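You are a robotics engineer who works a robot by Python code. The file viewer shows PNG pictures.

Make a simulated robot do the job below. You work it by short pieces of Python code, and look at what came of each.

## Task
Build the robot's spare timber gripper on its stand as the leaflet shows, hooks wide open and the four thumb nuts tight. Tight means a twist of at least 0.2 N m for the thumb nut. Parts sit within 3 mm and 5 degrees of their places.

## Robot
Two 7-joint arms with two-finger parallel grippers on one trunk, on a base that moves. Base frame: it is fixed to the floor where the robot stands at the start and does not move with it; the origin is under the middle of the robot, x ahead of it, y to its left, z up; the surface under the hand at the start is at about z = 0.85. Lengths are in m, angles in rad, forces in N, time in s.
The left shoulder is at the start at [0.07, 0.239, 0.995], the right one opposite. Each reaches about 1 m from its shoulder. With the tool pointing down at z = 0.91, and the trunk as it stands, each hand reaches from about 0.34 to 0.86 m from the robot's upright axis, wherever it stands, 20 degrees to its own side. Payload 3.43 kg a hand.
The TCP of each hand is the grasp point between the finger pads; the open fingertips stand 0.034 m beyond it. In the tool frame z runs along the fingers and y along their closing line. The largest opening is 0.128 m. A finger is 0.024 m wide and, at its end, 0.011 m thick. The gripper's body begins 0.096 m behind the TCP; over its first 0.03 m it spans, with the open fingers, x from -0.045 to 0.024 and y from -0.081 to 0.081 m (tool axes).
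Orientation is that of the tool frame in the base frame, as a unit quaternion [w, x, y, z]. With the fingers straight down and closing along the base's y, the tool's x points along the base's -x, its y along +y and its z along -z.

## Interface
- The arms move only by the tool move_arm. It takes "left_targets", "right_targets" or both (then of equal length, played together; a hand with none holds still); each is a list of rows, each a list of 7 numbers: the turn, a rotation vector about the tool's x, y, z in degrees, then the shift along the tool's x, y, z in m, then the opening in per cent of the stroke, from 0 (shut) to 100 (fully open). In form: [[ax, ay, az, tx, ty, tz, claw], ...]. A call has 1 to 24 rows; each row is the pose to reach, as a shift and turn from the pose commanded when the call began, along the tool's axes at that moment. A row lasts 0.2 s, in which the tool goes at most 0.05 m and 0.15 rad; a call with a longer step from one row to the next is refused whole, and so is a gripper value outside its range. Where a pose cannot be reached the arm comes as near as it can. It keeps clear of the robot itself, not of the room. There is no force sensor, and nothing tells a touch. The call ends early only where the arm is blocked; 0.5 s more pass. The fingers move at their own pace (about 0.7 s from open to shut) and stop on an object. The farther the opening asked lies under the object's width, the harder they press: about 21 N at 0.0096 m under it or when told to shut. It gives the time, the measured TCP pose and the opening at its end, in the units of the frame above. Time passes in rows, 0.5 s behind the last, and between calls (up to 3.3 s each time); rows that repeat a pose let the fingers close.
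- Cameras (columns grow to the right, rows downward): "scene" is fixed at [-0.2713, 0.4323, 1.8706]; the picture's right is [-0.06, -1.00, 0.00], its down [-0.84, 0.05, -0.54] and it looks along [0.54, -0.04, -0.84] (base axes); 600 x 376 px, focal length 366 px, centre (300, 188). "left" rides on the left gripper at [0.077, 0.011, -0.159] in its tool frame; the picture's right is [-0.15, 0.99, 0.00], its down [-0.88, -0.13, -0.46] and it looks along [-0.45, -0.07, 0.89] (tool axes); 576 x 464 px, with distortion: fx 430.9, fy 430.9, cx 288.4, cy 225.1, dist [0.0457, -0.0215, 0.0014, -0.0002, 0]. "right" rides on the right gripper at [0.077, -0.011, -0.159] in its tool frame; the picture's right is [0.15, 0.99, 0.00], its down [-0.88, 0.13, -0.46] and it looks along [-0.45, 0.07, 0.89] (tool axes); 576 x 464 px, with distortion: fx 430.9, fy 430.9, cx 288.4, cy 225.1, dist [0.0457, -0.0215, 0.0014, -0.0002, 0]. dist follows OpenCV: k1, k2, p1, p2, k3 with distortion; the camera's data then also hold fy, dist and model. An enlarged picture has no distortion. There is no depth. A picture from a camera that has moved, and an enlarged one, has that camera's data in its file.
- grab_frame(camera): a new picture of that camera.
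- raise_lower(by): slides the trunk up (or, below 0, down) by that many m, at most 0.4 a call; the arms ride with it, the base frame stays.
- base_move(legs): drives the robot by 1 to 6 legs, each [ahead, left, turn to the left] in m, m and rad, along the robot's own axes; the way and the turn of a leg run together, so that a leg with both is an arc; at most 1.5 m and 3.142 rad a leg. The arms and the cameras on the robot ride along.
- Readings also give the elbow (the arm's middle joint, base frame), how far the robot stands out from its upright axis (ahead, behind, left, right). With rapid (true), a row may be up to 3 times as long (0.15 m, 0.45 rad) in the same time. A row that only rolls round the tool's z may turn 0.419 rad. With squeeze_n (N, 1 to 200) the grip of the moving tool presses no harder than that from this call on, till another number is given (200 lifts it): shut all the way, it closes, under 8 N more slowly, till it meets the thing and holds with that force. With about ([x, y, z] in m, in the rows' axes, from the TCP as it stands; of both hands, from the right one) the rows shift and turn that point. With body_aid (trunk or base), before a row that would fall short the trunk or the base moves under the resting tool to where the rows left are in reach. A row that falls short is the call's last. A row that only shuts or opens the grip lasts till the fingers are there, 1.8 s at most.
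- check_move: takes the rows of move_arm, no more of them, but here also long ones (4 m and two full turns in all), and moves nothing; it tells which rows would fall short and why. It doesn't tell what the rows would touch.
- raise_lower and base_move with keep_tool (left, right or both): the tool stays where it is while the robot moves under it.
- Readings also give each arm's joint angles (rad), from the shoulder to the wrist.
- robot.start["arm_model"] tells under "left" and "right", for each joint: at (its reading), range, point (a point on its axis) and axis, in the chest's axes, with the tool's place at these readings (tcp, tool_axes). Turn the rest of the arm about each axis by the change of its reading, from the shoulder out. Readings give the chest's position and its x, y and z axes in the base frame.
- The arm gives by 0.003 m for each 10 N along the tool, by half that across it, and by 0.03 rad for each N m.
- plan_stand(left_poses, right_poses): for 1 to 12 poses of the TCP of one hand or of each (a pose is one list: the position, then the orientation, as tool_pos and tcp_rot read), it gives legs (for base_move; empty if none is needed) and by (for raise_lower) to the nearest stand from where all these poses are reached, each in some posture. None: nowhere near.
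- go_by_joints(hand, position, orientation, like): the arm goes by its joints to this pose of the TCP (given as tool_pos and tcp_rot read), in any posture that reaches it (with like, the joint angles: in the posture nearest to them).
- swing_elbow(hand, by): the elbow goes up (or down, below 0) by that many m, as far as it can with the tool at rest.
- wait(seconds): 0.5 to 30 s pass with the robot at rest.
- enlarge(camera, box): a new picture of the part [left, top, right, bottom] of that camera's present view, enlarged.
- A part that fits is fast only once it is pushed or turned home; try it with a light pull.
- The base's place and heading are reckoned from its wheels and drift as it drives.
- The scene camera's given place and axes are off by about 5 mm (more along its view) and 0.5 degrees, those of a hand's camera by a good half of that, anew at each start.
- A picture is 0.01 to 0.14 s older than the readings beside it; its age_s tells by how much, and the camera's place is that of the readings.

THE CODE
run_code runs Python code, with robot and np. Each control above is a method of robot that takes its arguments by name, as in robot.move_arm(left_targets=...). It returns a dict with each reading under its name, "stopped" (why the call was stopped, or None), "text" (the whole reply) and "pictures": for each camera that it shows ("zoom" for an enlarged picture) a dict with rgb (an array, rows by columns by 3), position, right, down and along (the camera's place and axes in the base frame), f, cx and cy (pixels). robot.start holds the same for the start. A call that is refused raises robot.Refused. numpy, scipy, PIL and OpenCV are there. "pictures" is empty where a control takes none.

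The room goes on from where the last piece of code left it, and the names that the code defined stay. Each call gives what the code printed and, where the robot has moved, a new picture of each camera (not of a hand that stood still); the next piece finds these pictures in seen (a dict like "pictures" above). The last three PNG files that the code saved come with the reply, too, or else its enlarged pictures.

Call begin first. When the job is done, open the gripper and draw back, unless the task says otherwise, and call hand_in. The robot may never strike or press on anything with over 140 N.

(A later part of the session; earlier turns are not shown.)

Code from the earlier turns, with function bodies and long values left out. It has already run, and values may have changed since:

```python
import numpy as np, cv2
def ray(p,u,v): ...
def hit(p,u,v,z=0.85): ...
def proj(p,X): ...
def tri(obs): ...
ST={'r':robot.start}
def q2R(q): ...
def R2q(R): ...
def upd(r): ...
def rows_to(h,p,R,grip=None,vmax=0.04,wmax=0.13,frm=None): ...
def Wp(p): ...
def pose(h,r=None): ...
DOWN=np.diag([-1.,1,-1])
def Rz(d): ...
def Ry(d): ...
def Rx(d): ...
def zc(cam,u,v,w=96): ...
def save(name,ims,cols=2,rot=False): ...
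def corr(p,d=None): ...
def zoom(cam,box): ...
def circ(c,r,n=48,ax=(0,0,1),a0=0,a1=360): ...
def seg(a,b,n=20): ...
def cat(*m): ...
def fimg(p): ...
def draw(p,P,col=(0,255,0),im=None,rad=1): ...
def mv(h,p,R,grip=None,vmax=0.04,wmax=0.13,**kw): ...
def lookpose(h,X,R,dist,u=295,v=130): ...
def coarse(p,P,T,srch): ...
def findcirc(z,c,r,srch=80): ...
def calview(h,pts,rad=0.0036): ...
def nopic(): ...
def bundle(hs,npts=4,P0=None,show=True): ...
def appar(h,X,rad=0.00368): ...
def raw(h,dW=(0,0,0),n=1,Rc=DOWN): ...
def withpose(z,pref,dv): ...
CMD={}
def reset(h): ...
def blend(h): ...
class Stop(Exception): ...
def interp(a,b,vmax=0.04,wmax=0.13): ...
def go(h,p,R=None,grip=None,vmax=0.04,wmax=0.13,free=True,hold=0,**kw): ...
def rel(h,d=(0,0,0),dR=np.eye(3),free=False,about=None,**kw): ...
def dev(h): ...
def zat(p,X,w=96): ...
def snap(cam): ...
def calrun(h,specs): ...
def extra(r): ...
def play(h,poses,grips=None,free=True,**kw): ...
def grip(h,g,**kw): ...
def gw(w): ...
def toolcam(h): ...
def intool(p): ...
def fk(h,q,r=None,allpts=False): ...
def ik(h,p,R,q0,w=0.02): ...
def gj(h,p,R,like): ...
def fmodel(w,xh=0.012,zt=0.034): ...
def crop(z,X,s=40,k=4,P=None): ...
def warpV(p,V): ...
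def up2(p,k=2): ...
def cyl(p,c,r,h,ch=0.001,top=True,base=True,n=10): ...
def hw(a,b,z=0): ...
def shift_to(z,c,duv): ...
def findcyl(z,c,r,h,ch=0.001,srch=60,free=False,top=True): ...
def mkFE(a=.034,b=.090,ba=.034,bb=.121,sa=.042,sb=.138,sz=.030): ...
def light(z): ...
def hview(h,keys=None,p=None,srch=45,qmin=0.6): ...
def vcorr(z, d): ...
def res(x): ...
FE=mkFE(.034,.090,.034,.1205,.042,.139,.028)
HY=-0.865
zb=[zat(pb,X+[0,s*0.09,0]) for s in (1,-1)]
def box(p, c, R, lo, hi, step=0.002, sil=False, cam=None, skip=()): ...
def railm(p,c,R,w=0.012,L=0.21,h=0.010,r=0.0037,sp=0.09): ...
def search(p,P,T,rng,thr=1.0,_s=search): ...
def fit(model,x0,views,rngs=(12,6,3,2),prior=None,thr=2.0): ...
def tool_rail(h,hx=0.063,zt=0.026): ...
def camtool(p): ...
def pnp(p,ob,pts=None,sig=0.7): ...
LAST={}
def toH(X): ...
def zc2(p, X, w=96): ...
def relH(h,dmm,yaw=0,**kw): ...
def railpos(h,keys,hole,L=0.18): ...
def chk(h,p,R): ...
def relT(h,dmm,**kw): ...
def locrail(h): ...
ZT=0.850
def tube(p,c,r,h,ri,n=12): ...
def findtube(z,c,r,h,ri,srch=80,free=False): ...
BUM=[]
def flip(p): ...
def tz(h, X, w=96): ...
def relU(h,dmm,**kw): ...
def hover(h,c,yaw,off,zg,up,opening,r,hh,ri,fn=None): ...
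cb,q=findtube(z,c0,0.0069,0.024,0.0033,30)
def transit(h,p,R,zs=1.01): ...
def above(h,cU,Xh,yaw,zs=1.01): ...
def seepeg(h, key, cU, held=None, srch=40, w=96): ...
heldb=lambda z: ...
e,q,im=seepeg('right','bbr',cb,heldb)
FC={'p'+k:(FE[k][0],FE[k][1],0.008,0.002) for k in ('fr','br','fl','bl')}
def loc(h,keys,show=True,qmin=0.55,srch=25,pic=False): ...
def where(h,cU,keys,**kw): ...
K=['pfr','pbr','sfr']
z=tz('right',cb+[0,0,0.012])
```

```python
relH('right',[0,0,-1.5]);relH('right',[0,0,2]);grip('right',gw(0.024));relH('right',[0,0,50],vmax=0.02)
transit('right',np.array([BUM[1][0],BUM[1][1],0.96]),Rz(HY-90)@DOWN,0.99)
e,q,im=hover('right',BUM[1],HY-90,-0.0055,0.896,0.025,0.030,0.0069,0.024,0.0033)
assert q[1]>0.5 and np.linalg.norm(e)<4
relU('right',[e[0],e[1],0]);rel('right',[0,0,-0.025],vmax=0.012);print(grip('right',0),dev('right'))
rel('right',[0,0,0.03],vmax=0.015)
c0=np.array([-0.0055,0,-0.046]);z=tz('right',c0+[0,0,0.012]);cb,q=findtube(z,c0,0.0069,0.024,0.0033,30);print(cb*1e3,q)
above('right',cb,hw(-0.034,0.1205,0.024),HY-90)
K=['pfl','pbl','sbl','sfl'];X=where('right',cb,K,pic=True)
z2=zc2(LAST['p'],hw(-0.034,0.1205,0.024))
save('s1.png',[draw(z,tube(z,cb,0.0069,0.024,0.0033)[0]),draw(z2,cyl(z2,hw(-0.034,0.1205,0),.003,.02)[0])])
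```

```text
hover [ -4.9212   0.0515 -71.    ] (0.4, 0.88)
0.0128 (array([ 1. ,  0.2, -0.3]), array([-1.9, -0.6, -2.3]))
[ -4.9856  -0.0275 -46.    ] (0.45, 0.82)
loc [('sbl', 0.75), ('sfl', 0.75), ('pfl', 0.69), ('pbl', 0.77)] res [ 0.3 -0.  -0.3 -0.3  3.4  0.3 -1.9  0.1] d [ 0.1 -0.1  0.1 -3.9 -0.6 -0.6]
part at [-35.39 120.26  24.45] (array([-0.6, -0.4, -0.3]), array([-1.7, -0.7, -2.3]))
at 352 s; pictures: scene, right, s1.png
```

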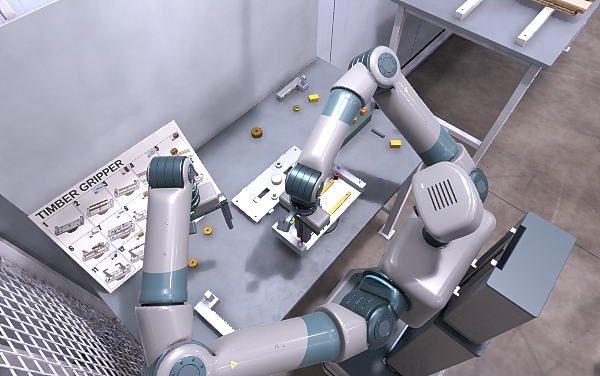

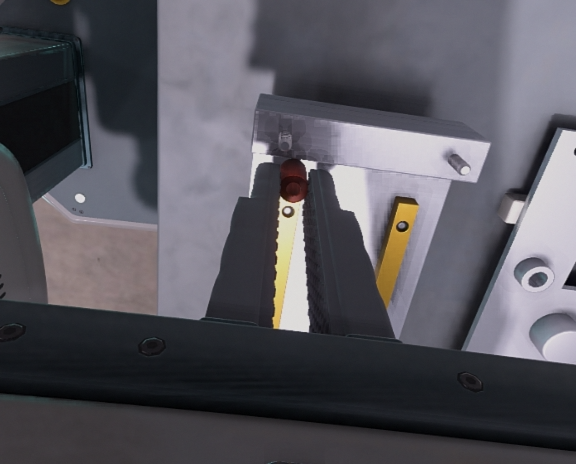

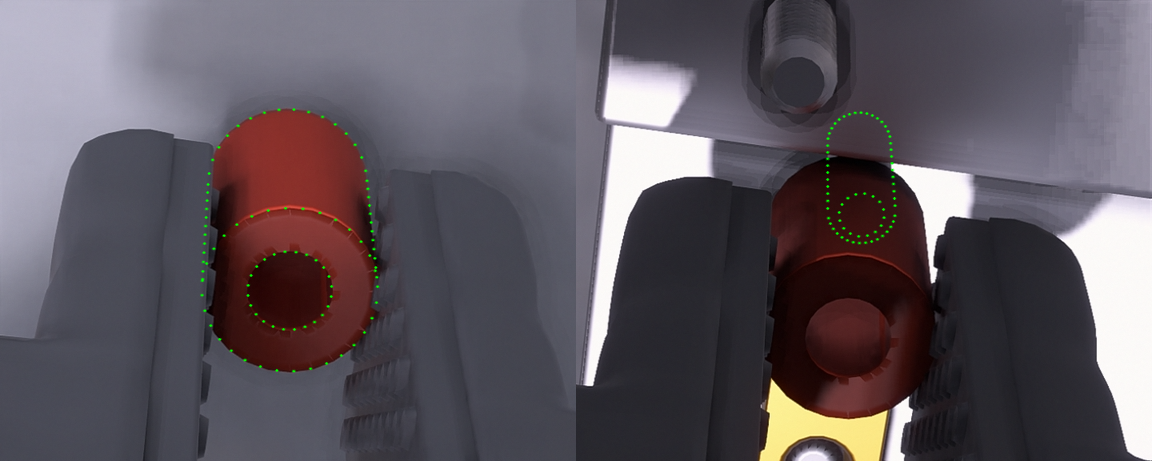

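```python
relH('right',[1.3,0.2,-2]);X=where('right',cb,K,show=False)
relH('right',[-34-X[0],120.4-X[1],-6],vmax=0.002);X=where('right',cb,K,show=False)
if dev('right')[0][2]<2.5:
    relH('right',[0,0,-17.5],vmax=0.004);X=where('right',cb,K,show=False)
z=tz('right',cb+[0,0,0.012]);print(findtube(z,cb,0.0069,0.024,0.0033,30));save('s1.png',[draw(z,heldb(z)[0])])
```

```text
part at [-33.74 120.48  22.94] (array([-0.5,  0.1,  0.9]), array([-1.7, -0.7, -2.3]))
part at [-33.79 120.78  16.93] (array([-0.3,  0.1,  0.5]), array([ 0.2,  0.1, -2.3]))
part at [-33.7  120.42   0.79] (array([-0.1,  0.1,  3.2]), array([ 0.9, -1.8, -2.3]))
(array([-0.005, -0.   , -0.046]), (0.6, 0.51))
at 355 s; pictures: scene, right, s1.png
```

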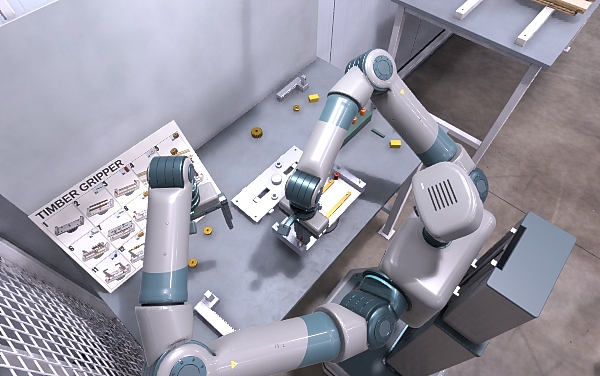

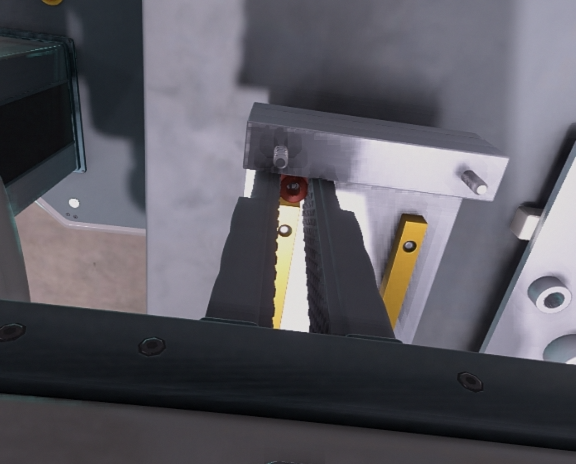

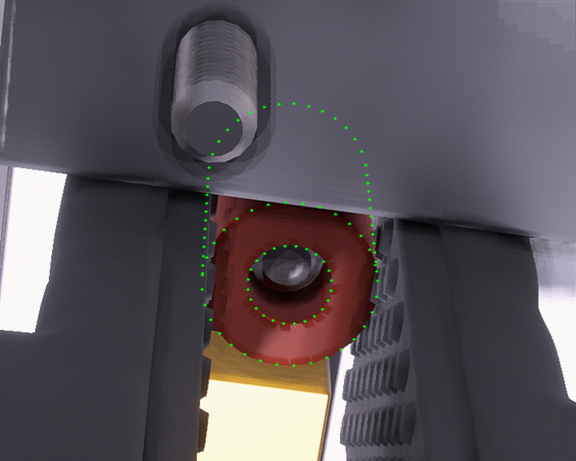

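```python
relH('right',[0,0,2]);grip('right',gw(0.024));relH('right',[0,0,60],vmax=0.02)
X=np.array([0.485,-0.46,0.89]);R=Ry(-5)@DOWN
transit('right',lookpose('right',X,R,0.36,v=135),R,1.08);grip('right',100);pa=snap('right');print(pose('right')[0])
R=Rz(-90)@Ry(-20)@DOWN;go('right',lookpose('right',X,R,0.38,v=130),R);pb=snap('right');print(pose('right')[0])
save('s1.png',[up2(pa),up2(pb)],cols=1)
```

```text
[ 0.4538 -0.4676  1.0758]
[ 0.4781 -0.3724  1.0797]
at 367 s; pictures: scene, right, s1.png
```

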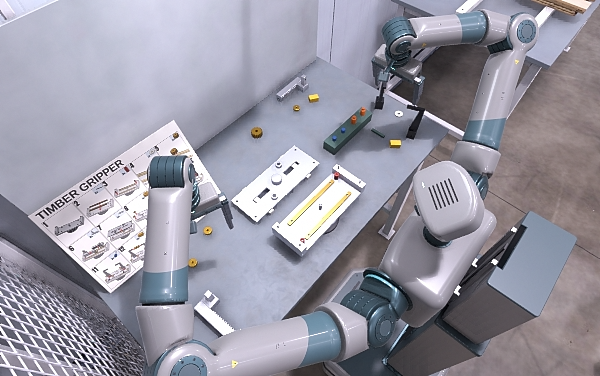

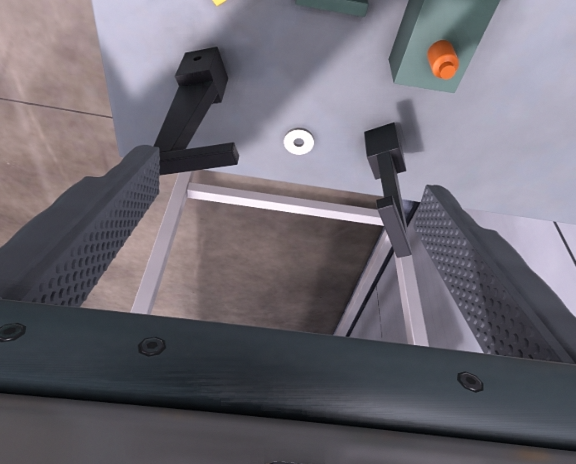

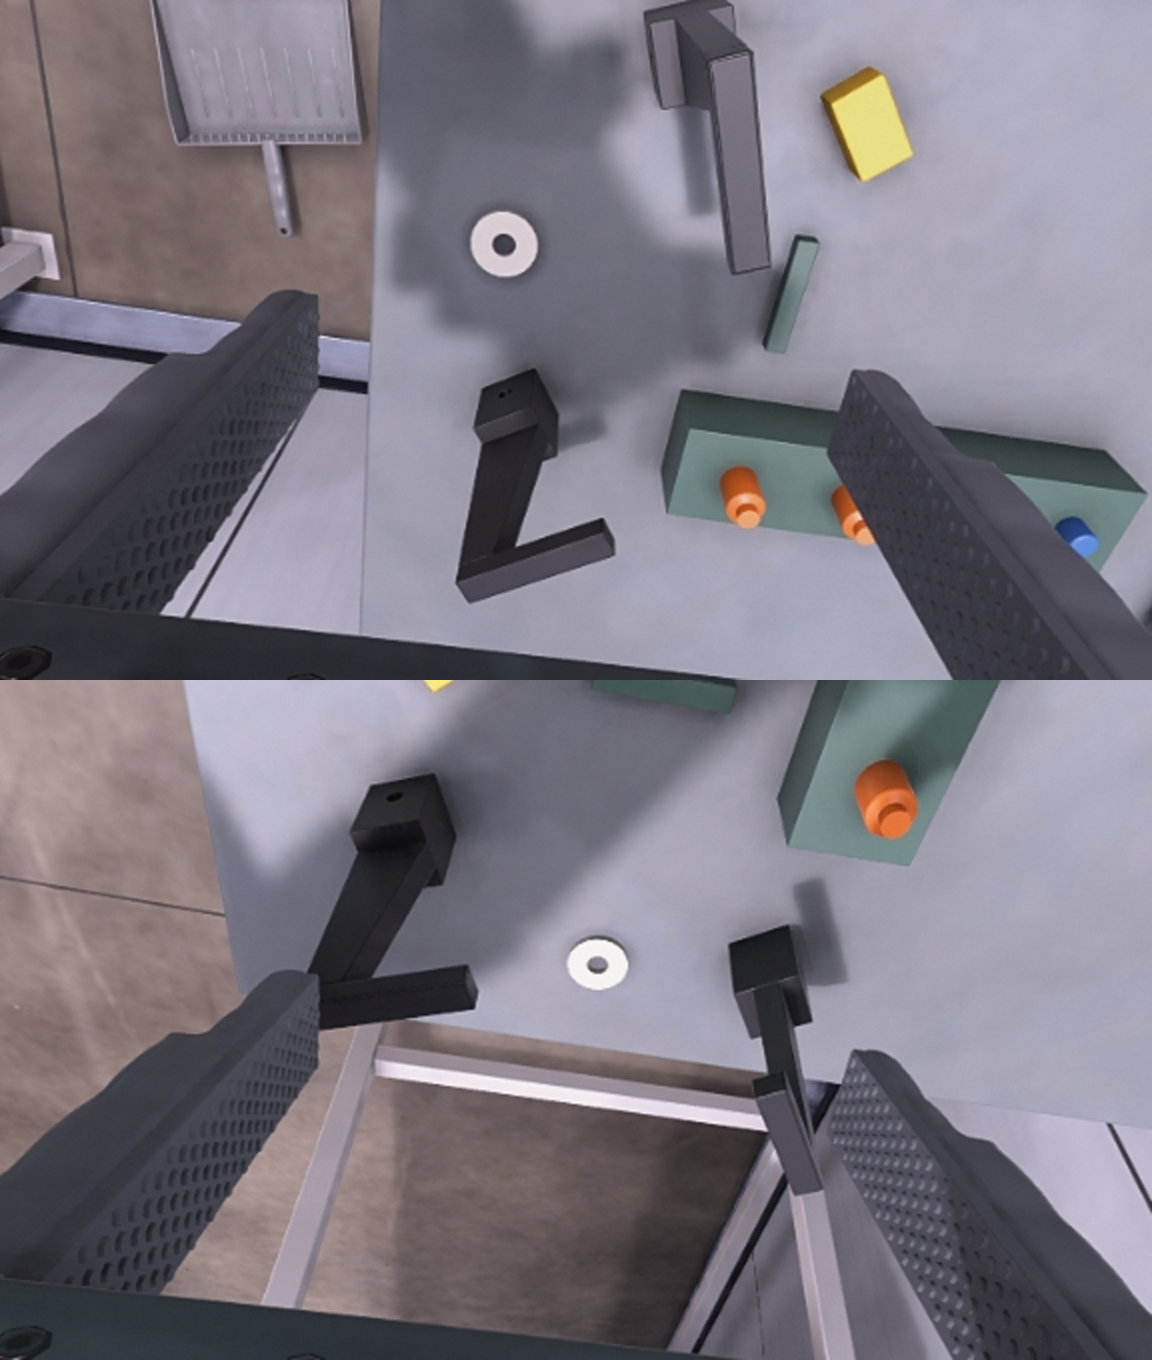

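```python
T2=lambda a,b:tri([(pa,a[0]/2,a[1]/2),(pb,b[0]/2,(b[1]-680)/2)])
print('washer',T2((504,244),(598,965)))
print('hookA tip',T2((770,267),(478,988)),T2((732,273),(473,1008)))
print('hookB tip',T2((614,540),(754,1092)),T2((615,555),(785,1086)),'heel',T2((470,602),(822,1188)))
z=zat(pb,[0.49,-0.495,0.85]);c=hit(pb,299,142.5,0.853)-[0,0,0.003]
c,x,q=findtube(z,c,0.0145,0.003,0.0055,free=True);print(c,x,q);WA=c;WD=x
save('s1.png',[draw(z,tube(z,c,*x)[0])])
```

```text
washer (array([ 0.4908, -0.4977,  0.854 ]), [0.2281377231373148, 0.2026705708037242])
hookA tip (array([ 0.4421, -0.4146,  0.9869]), [3.2735938136751814, 2.9288417998527976]) (array([ 0.443 , -0.4244,  0.9869]), [1.0875391969856596, 0.9544123337415964])
hookB tip (array([ 0.543 , -0.4427,  0.99  ]), [1.8783130945201107, 1.9023294916810705]) (array([ 0.5533, -0.4408,  0.9864]), [0.8768264273576104, 0.909755833620907]) heel (array([ 0.5837, -0.491 ,  0.987 ]), [0.08628432570994356, 0.08264640435061607])
[ 0.4907 -0.5006  0.85  ] [0.0151 0.0001 0.0054] (0.09, 1.0)
at 367 s; pictures: s1.png
```

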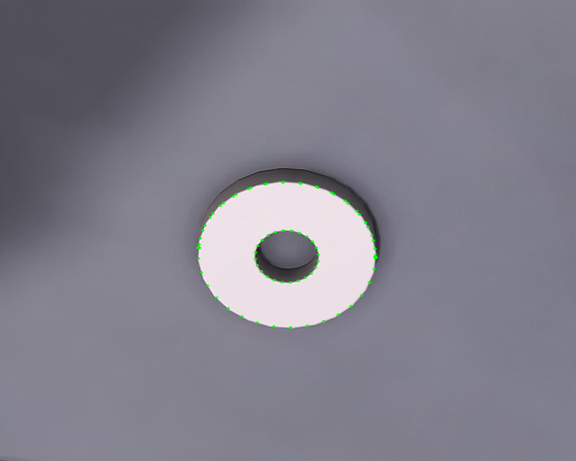

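```python
WA=np.array([0.4908,-0.4977,ZT])
go('right',[WA[0],WA[1],1.06],Rz(-90)@DOWN)
print(ST['r']['right_joint angles'],ST['r']["right joints allow a turn about the tool's z of"])
for yaw in (8,-190):
    q,e=ik('right',np.array([WA[0],WA[1],0.884]),Rz(yaw)@DOWN,np.array(ST['r']['right_joint angles'])-np.array([0,0,0,0,0,0,np.radians(yaw+90)]));print(yaw,q,e)
nopic()
```

```text
[2.758, 1.246, -2.161, 1.813, -1.096, 2.014, -1.005] [4.014, -1.92]
8 [ 2.5913  1.436  -2.308   2.0744 -1.3333  1.7581 -2.6684] 0.00010772827954621512
-190 [ 2.5915  1.4362 -2.308   2.0747 -1.3332  1.7583  0.7875] 0.00010781288376177
at 369 s; pictures: scene, right
```

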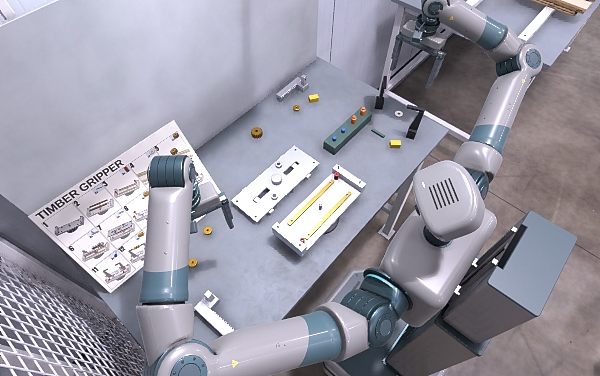

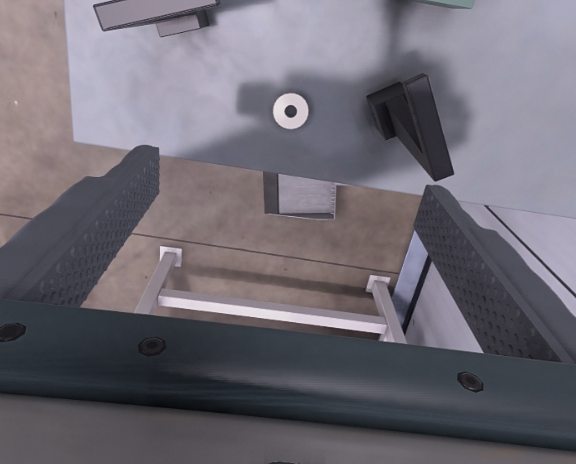

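```python
go('right',[WA[0],WA[1],1.06],Rz(-190)@DOWN,grip=gw(0.046))
def findring(z,c,r,hh,ri,srch=60):
    c=np.array(c,float);m=lambda x,p:cat(circ([x[0],x[1],c[2]+hh],r,40),circ([x[0],x[1],c[2]+hh],ri,24))
    d,s=coarse(z,*m(c,z),srch);c2=shift_to(z,c+[0,0,hh],d);x,q=fit(m,c2[:2],[z],rngs=(6,3,2));return np.array([x[0],x[1],c[2]]),q
e,q,im=hover('right',WA,-190,0.0,0.8845,0.022,0.046,0.015,0.0035,0.0054,findring)
print(dev('right'));save('s1.png',[im,zc('scene',398,95,110)])
```

```text
hover [ -1.0414  -0.0135 -56.5   ] (0.39, 0.92)
(array([-0.8, -0.9, -1.1]), array([-0.1, -4.1, -3.1]))
at 374 s; pictures: scene, right, s1.png
```

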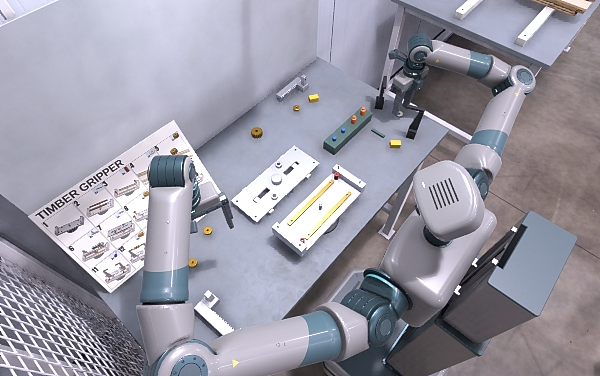

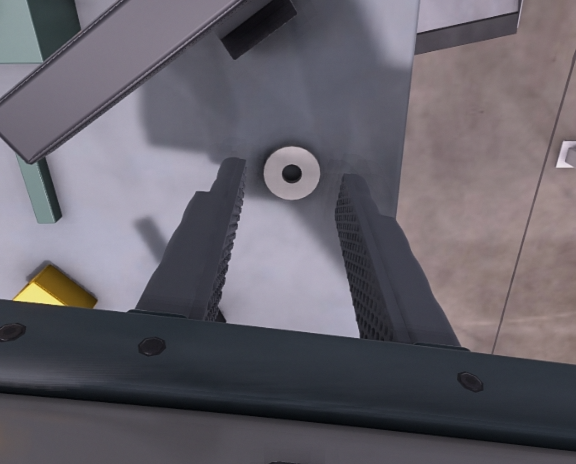

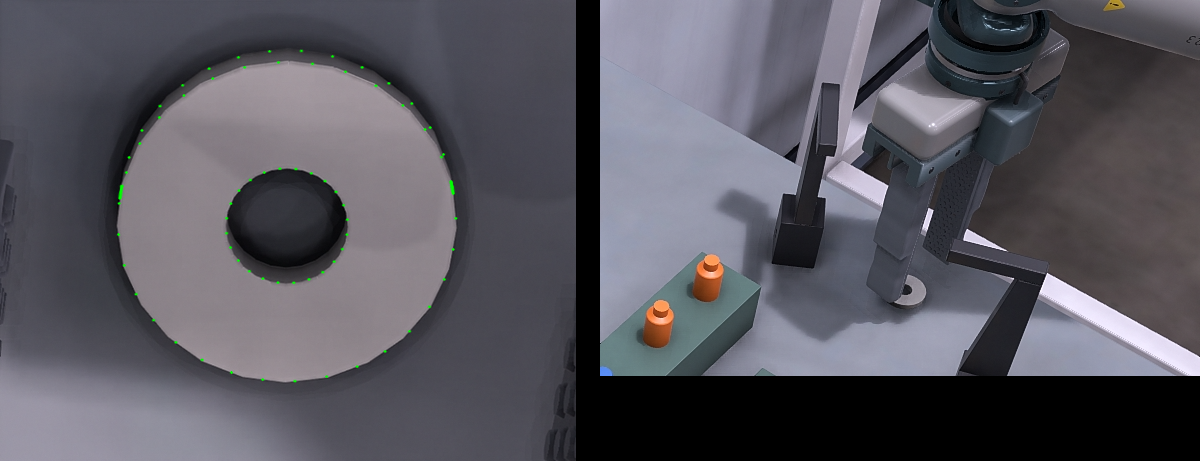

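```python
relU('right',[e[0],e[1],0]);rel('right',[0,0,-0.019],vmax=0.008);print(dev('right'))
for k in range(4):
    rel('right',[0,0,-0.001]);print(round(CMD['right'][0][2],4),dev('right'),pose('right')[0][2])
nopic()
```

```text
(array([ 0.4,  0.9, -1.8]), array([-0.1, -4.1, -3.1]))
0.8864 (array([-2. , -0.1, -2. ]), array([ 2.6, -3.2, -3.1])) 0.8844
0.8854 (array([-0.9,  1. , -1.5]), array([ 2.6, -3.2, -3.1])) 0.8839
0.8844 (array([-0.8,  1.1, -0.6]), array([-0.1, -4.1, -3.1])) 0.8838
0.8834 (array([-1.1,  0.9, -0. ]), array([-0.1, -4.1, -1.2])) 0.8834
at 378 s; pictures: scene, right
```

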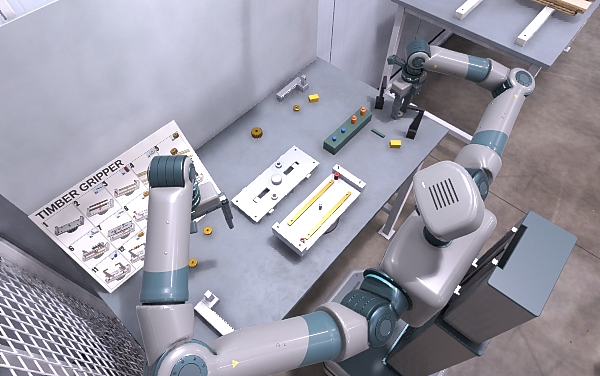

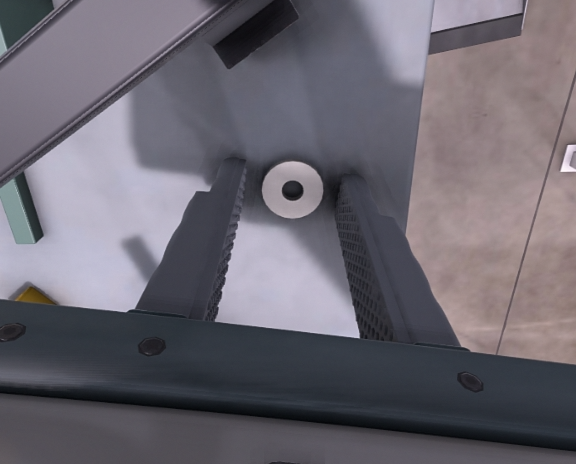

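```python
rel('right',[0,0,0.0025]);print(pose('right')[0]);print(grip('right',0),pose('right')[0])
rel('right',[0,0,0.03],vmax=0.012);rel('right',[0,0,0.135],vmax=0.03)
c0=np.array([0,0,-0.0343]);z=tz('right',c0);cb,q=findring(z,c0,0.015,0.0035,0.0054);print(cb*1e3,q,ST['r']['right_grip_width'])
save('s1.png',[draw(z,tube(z,cb,0.015,0.0035,0.0054)[0]),zc('scene',398,85,110)])
```

```text
[ 0.4905 -0.4986  0.8854]
0.0271 [ 0.4907 -0.4982  0.8859]
[ -0.5173  -0.0066 -34.3   ] (1.02, 0.44) 0.0271
at 382 s; pictures: scene, right, s1.png
```

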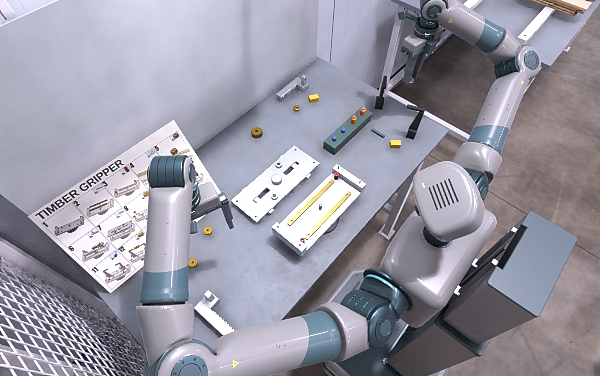

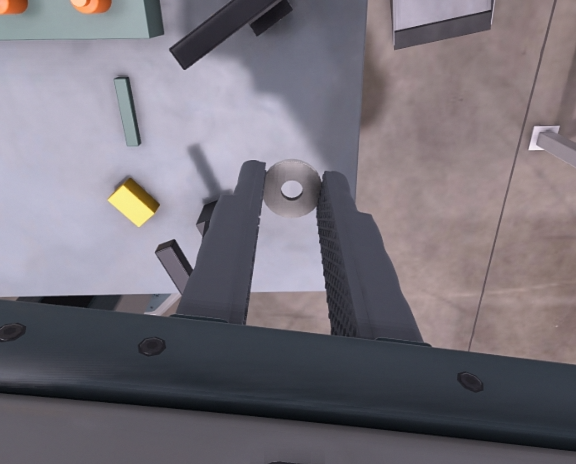

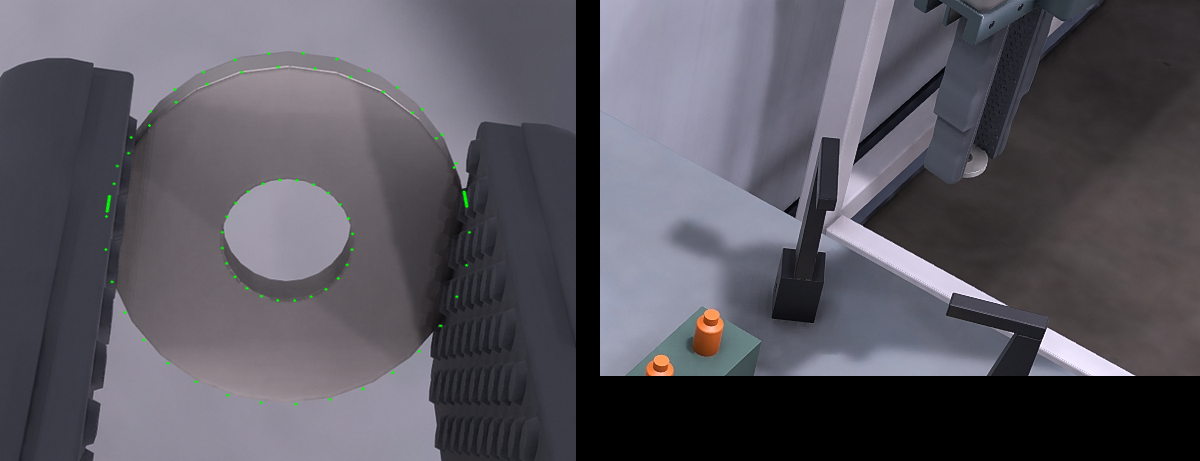

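```python
cb,q=findring(z,np.array([0,0,-0.0355]),0.0148,0.0035,0.0053);print(cb*1e3,q)
above('right',cb,hw(0,0,0.030),HY-180,1.05)
K=['pfl','pbl','pfr','pbr','sh'];X=where('right',cb,K,pic=True)
z2=zc2(LAST['p'],hw(0,0,0.026))
save('s1.png',[draw(z2,cyl(z2,hw(0,0,0),.005,.026)[0])])
```

```text
[ -0.1612   0.0298 -35.5   ] (0.39, 0.64)
loc [('pfl', 0.85), ('pbl', 0.69), ('pfr', 0.6), ('pbr', 0.9)] res [-0.1 -1.5 -0.1  0.6  0.6  0.2 -0.3 -0. ] d [-1.   0.9 -0.1 -4.8  1.2  0.9]
part at [-0.66 -0.08 30.46] (array([1.1, 0.5, 1.6]), array([ 0.7,  1.7, -3.1]))
at 388 s; pictures: scene, right, s1.png
```

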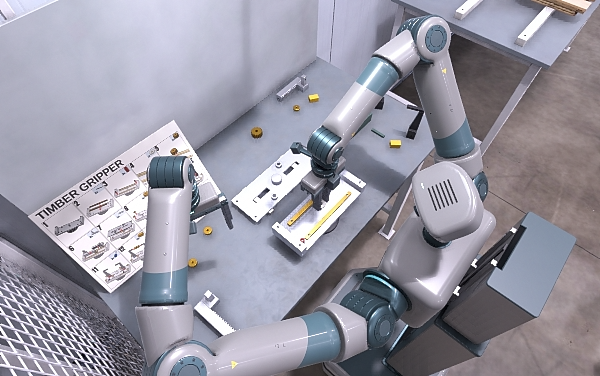

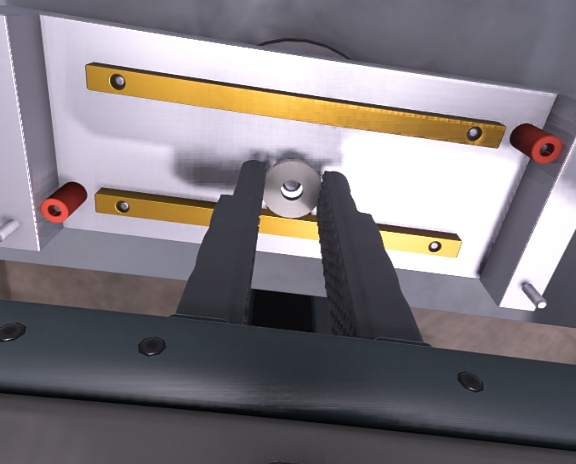

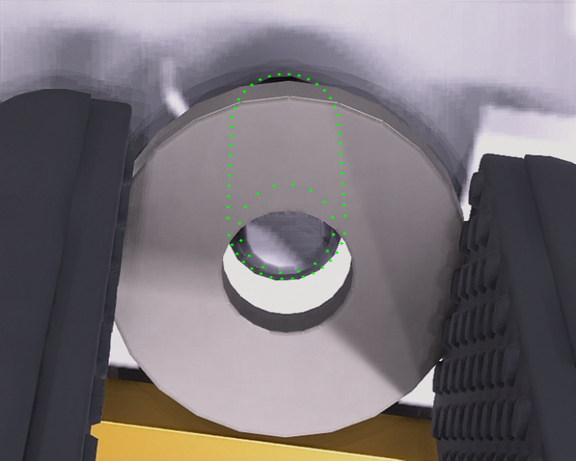

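```python
K=['pfl','pbl','pfr','pbr']
relH('right',[0.6,0.1,-2.5]);X=where('right',cb,K,show=False)
relH('right',[-X[0]*0.7,-X[1]*0.7,-6],vmax=0.002);X=where('right',cb,K,show=False)
z=tz('right',cb);print(findring(z,cb,0.0148,0.0035,0.0053));ims=[draw(z,tube(z,cb,0.0148,0.0035,0.0053)[0])]
if dev('right')[0][2]<2.5:
    relH('right',[0,0,-X[2]+0.3],vmax=0.004);X=where('right',cb,K,show=False)
z=tz('right',cb);ims.append(draw(z,tube(z,cb,0.0148,0.0035,0.0053)[0]));save('s1.png',ims)
```

```text
part at [-0.66 -0.37 28.29] (array([ 0.1, -0.3, -0.2]), array([ 0.7,  1.7, -3.1]))
part at [ 0.24  0.2  21.76] (array([0.2, 0.1, 0.2]), array([ 0.7,  1.7, -3.1]))
(array([-0.    ,  0.    , -0.0355]), (0.43, 0.69))
part at [0.22 0.34 0.62] (array([-0.3,  0.5,  0.1]), array([ 0.7,  1.7, -3.1]))
at 391 s; pictures: scene, right, s1.png
```

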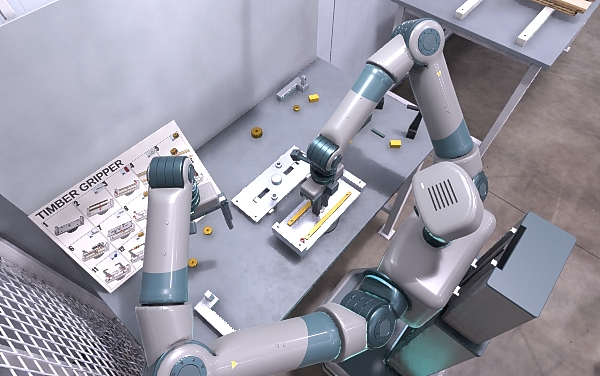

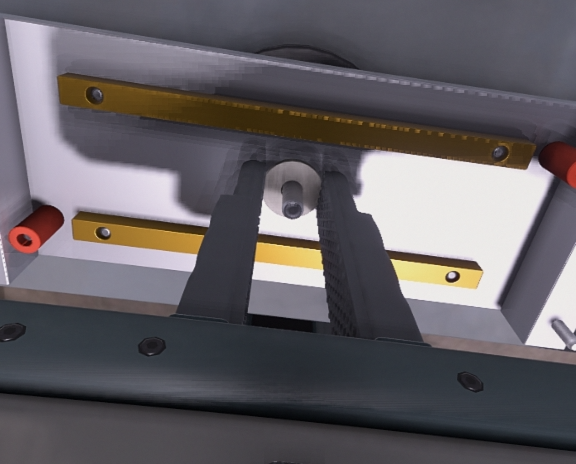

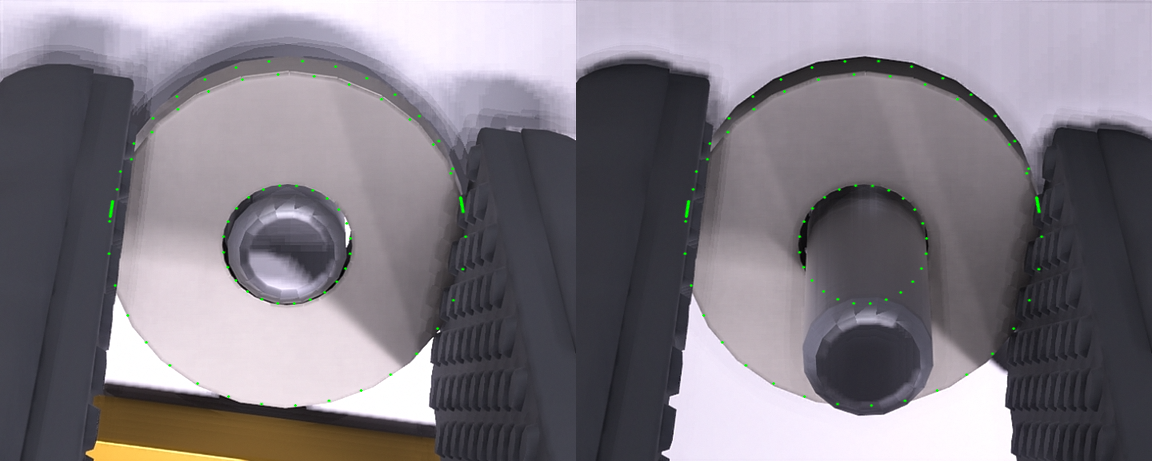

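```python
relH('right',[0,0,-0.8]);grip('right',gw(0.042));relH('right',[0,0,60],vmax=0.02)
go('right',[0.60,-0.05,1.03],Rz(-90)@DOWN,grip=100)
X=np.array([0.832,-0.078,0.86]);R=Ry(-5)@DOWN
go('right',lookpose('right',X,R,0.26,v=140),R);pg=snap('right');zg=zat(pg,X,110)
X=np.array([0.875,-0.35,0.87]);R=Ry(-15)@DOWN
go('right',lookpose('right',X,R,0.28,v=130),R);pa=snap('right');print(pose('right')[0]);za=zat(pa,X,260)
save('s1.png',[zg,za])
```

```text
[ 0.8531 -0.3548  0.9806]
at 402 s; pictures: scene, right, s1.png
```

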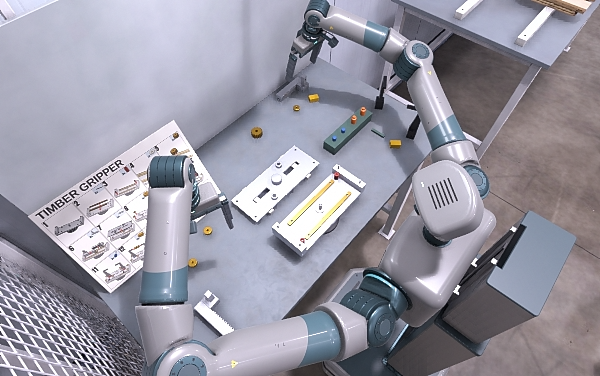

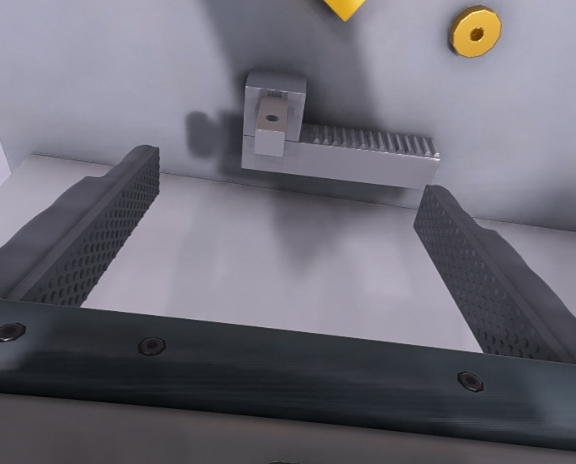

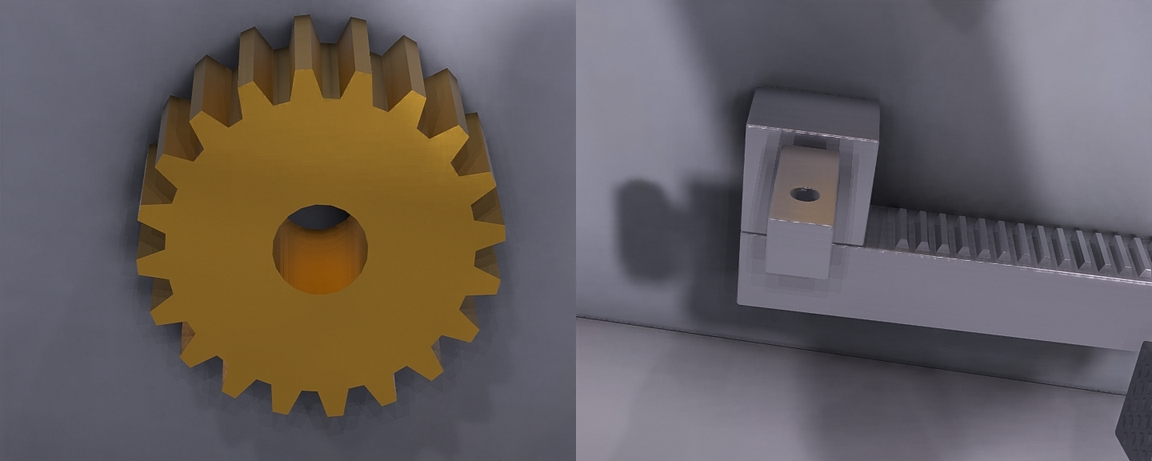

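```python
print('wall',hit(za,10,319,ZT),hit(za,550,392,ZT),hit(pa,560,229,ZT))
def gearm(p,c,ph,rt=0.0215,rr=0.018,wt=0.0018,wr=0.0042,ri=0.0055,N=20,R=np.eye(3),which=None):
    m=[];c=np.array(c,float)
    for k in (range(N) if which is None else which):
        Q=R@Rz(ph+360*k/N);P=[c+Q@v for v in ([rr,-wr/2,0],[rt,-wt/2,0],[rt,wt/2,0],[rr,wr/2,0])]
        for a,b,n in ((0,1,3),(1,2,2),(2,3,3)):
            t=np.linspace(0.25,0.75,n)[:,None];m.append((P[a]+(P[b]-P[a])*t,np.tile((P[b]-P[a])/np.linalg.norm(P[b]-P[a]),(n,1))))
    m.append(circ(c,ri,32));return cat(*m)
zt=ZT+0.02;c=hit(zg,320,249,zt);t=hit(zg,336,416,zt);ph=np.degrees(np.arctan2(*(t-c)[1::-1]));print(c,np.linalg.norm(t-c),ph)
m=lambda x,p:gearm(p,[x[0],x[1],zt],*x[2:])
xg,q=fit(m,[c[0],c[1],ph,np.linalg.norm(t-c),0.018,0.0018,0.0042,0.0055],[zg],rngs=(8,5,3,2),prior=[1,1,10,1,1e-5,1,1,1]);print(xg,q)
t=hit(zg,303,70,zt);print('height',[(h_,proj(zg,[t[0],t[1],zt-h_])[0]) for h_ in (0.018,0.02,0.022)])
X=np.array([0.885,-0.35,0.87]);R=Rz(-60)@Ry(-25)@DOWN;pp=lookpose('right',X,R,0.30,v=130);print(pp);assert pp[0]<0.84
go('right',pp,R);pb=snap('right');zb=zat(pb,X,200)
save('s1.png',[draw(zg,m(xg,zg)[0]),zb])
```

```text
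wall [ 0.9365 -0.4389  0.85  ] [ 0.9373 -0.2457  0.85  ] [ 0.94   -0.1284  0.85  ]
[ 0.8298 -0.0749  0.87  ] 0.02072368890294655 14.467423134385479
[ 0.8299 -0.0748 14.2608  0.0206  0.018   0.0018  0.0032  0.0053] (0.07, 0.99)
height [(0.018, array([301.8194,  21.324 ])), (0.02, array([301.6968,  16.2714])), (0.022, array([301.5759,  11.2848]))]
[ 0.8549 -0.3062  0.9901]
Traceback (most recent call last):
  File "code70", line 14, in <module>
    X=np.array([0.885,-0.35,0.87]);R=Rz(-60)@Ry(-25)@DOWN;pp=lookpose('right',X,R,0.30,v=130);print(pp);assert pp[0]<0.84
                                                                                                               ^^^^^^^^^^
AssertionError
at 402 s; pictures: none, as the robot has not moved
```

```python
R=Rz(-55)@Ry(-32)@DOWN;pp=lookpose('right',X,R,0.32,v=140,u=330);print(pp);assert pp[0]<0.835
go('right',pp,R);pb=snap('right');zb=zat(pb,X,190)
R=Ry(-40)@DOWN;pp=lookpose('right',X,R,0.28,v=130);print(pp)
go('right',pp,R);pc=snap('right');zc3=zat(pc,X,240)
save('s1.png',[cv2.resize(z['rgb'],None,fx=2,fy=2,interpolation=cv2.INTER_CUBIC) for z in (zb,)]);save('s2.png',[cv2.resize(z['rgb'],None,fx=2,fy=2,interpolation=cv2.INTER_CUBIC) for z in (zc3,)])
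```

```text
[ 0.8123 -0.3006  0.9924]
[ 0.819  -0.3531  0.9607]
at 406 s; pictures: scene, right, s1.png, s2.png
```

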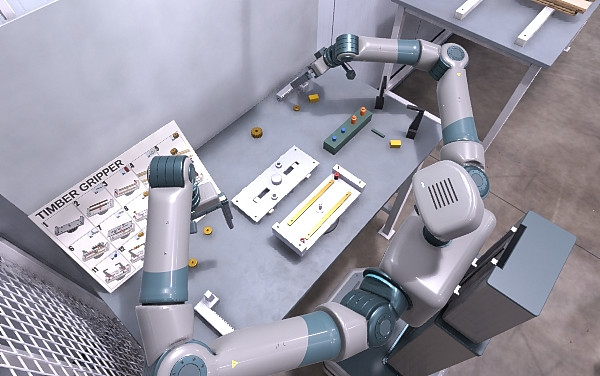

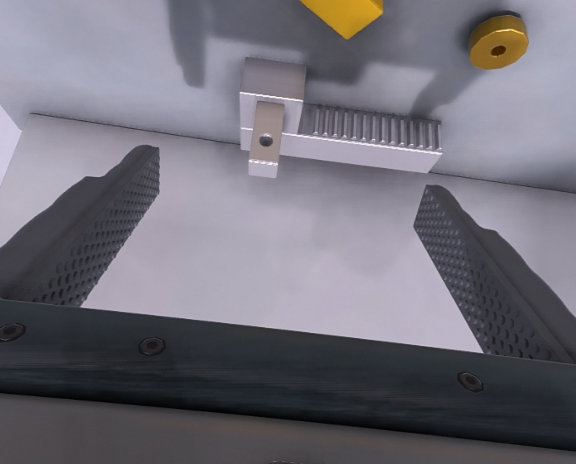

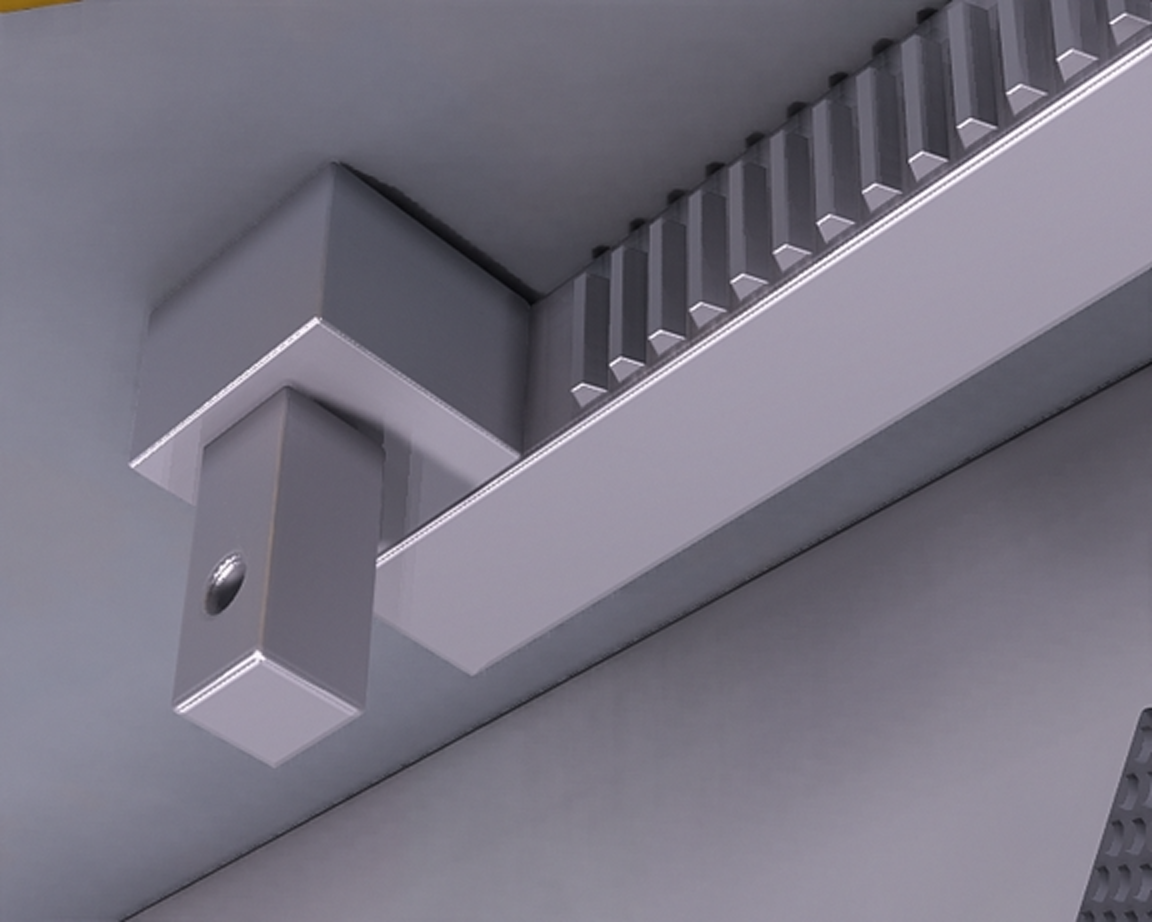

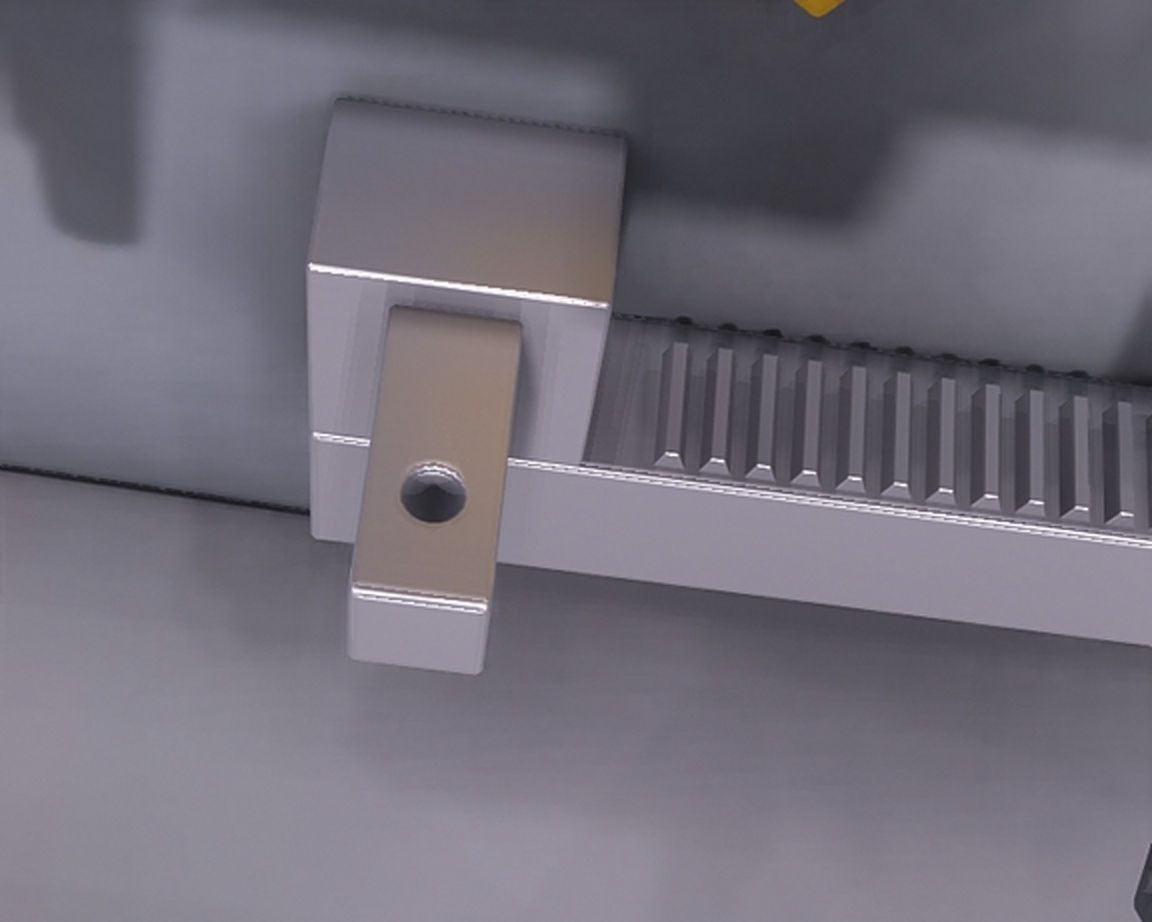

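```python
Pb=dict(bb=(336,163),bt1=(319,320),bt2=(131,465),j=(521,457),back=(472,676),p1=(259,655),p2=(175,711),p3=(362,714),p4=(274,768),hole=(225,584),t1=(583,386))
Pc=dict(bb=(627,137),bt1=(608,305),bt2=(309,266),j=(582,465),back=(312,540),p1=(487,607),p2=(353,593),p3=(483,674),p4=(348,659),hole=(434,492),t1=(671,454))
Pa=dict(p1=(258,227),p2=(194,222),p3=(252,278),p4=(190,273),bt1=(302,141),bt2=(171,126),back=(161,304))
for k in Pb:
    o=[(zb,Pb[k][0]/2,Pb[k][1]/2),(zc3,Pc[k][0]/2,Pc[k][1]/2)]+([(za,*Pa[k])] if k in Pa else []);X_,e=tri(o);print(k,X_*1e3,np.round(e,1))
print('end',tri([(pc,442,152),(pa,440,160)]),tri([(pc,429,173),(pa,428,188)]));nopic()
```

```text
bb [ 844.221  -350.5566  851.3875] [1.8 1.7]
bt1 [ 844.2497 -350.885   876.4949] [2.1 2.2 0.3]
bt2 [ 845.165  -385.802   876.3677] [3.1 2.4 1.1]
j [ 875.7161 -349.7562  876.9453] [2.  1.9]
back [ 902.652  -384.8725  876.6692] [3.1 2.5 0.9]
p1 [ 848.3934 -360.5771  916.4082] [2.1 1.6 0.9]
p2 [ 849.1711 -375.58    916.3696] [3.6 1.8 2. ]
p3 [ 862.8821 -359.9441  916.6437] [1.9 1.6 0.6]
p4 [ 863.7217 -375.5197  916.479 ] [3.1 2.2 1. ]
hole [ 848.0504 -368.0065  902.6772] [2. 2.]
t1 [ 874.1962 -338.3995  874.2305] [2.7 2.4]
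end (array([ 0.8771, -0.2567,  0.8746]), [0.3380941473534414, 0.33218109728247963]) (array([ 0.8976, -0.2573,  0.8783]), [0.7300263782121826, 0.7323479956708853])
at 406 s; pictures: none, as the robot has not moved
```

```python
def rackm(p,c,R,D,teeth=True,post=True):
    pw,pz,bx0,by,bz,x1,x2,L,t0,pitch,tx,tw,tz0,tz1=D;c=np.array(c,float);W_=lambda *v:c+R@np.array(v);m=[]
    if post: m.append(box(p,c,R,[-pw,-pw,bz],[pw,pw,pz],step=(8,8,14),skip=((0,0,0),(0,1,0),(1,0,0),(1,1,0))))
    m.append(box(p,c,R,[bx0,-by,0],[x1,by,bz],step=(10,12,8),skip=((1,1,0),(1,1,1),(2,1,0),(2,1,1),(0,0,0),(0,1,0),(1,0,0))))
    m+=[seg(W_(x2,-by,bz),W_(x2,L,bz),50),seg(W_(x1,L,bz),W_(x2,L,bz),10),seg(W_(x1,-by,bz),W_(x2,-by,bz),10),seg(W_(x1,by,bz),W_(x1,L,bz),30)]
    if teeth:
        for k in range(14):
            for s in (-1,1): m.append(seg(W_(tx,t0+k*pitch+s*tw,tz0+0.004),W_(tx,t0+k*pitch+s*tw,tz1-0.002),4))
            m.append(seg(W_(tx,t0+k*pitch-tw*0.6,tz1),W_(tx,t0+k*pitch+tw*0.6,tz1),2))
    return cat(*m)
RD=np.array([7.5,66,-12,17.5,26,20,46.5,111,29.5,6,17.5,0.9,3,24])*1e-3
c0=np.array([0.856,-0.368,0.8505])
a=hit(zc3,671/2,454/2,0.8742);b=hit(zc3,1126/2,513/2,0.8742);print((b-a)/10)
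RD[9]=np.linalg.norm(b-a)/10
VW=[za,zb,zc3]
for i,z in enumerate(VW): z['i']=i
def m(x,p):
    return rackm(p,c0+x[15+3*p['i']:18+3*p['i']],Rz(x[14]),x[:14])
x,q=fit(m,list(RD)+[-1.5]+[0]*9,VW,rngs=(6,4,3,2,2),prior=[.002]*14+[5]+[.0005]*9);print(x[:14]*1e3,x[14],x[15:]*1e3,q)
save('s1.png',[draw(z,m(x,z)[0]) for z in VW],cols=3)
```

```text
[-0.0001  0.0061  0.    ]
[  7.7514  65.5728 -11.6445  17.8217  25.5085  21.2587  46.6872 108.3311  28.5984   6.1162  19.5664   0.       2.9998  21.8826] 1.0219086368867945 [-0.1426 -0.2261  0.6404 -0.1277 -0.0677 -0.5304  1.5116 -0.1239 -0.0636] (0.18, 0.87)
at 406 s; pictures: s1.png
```

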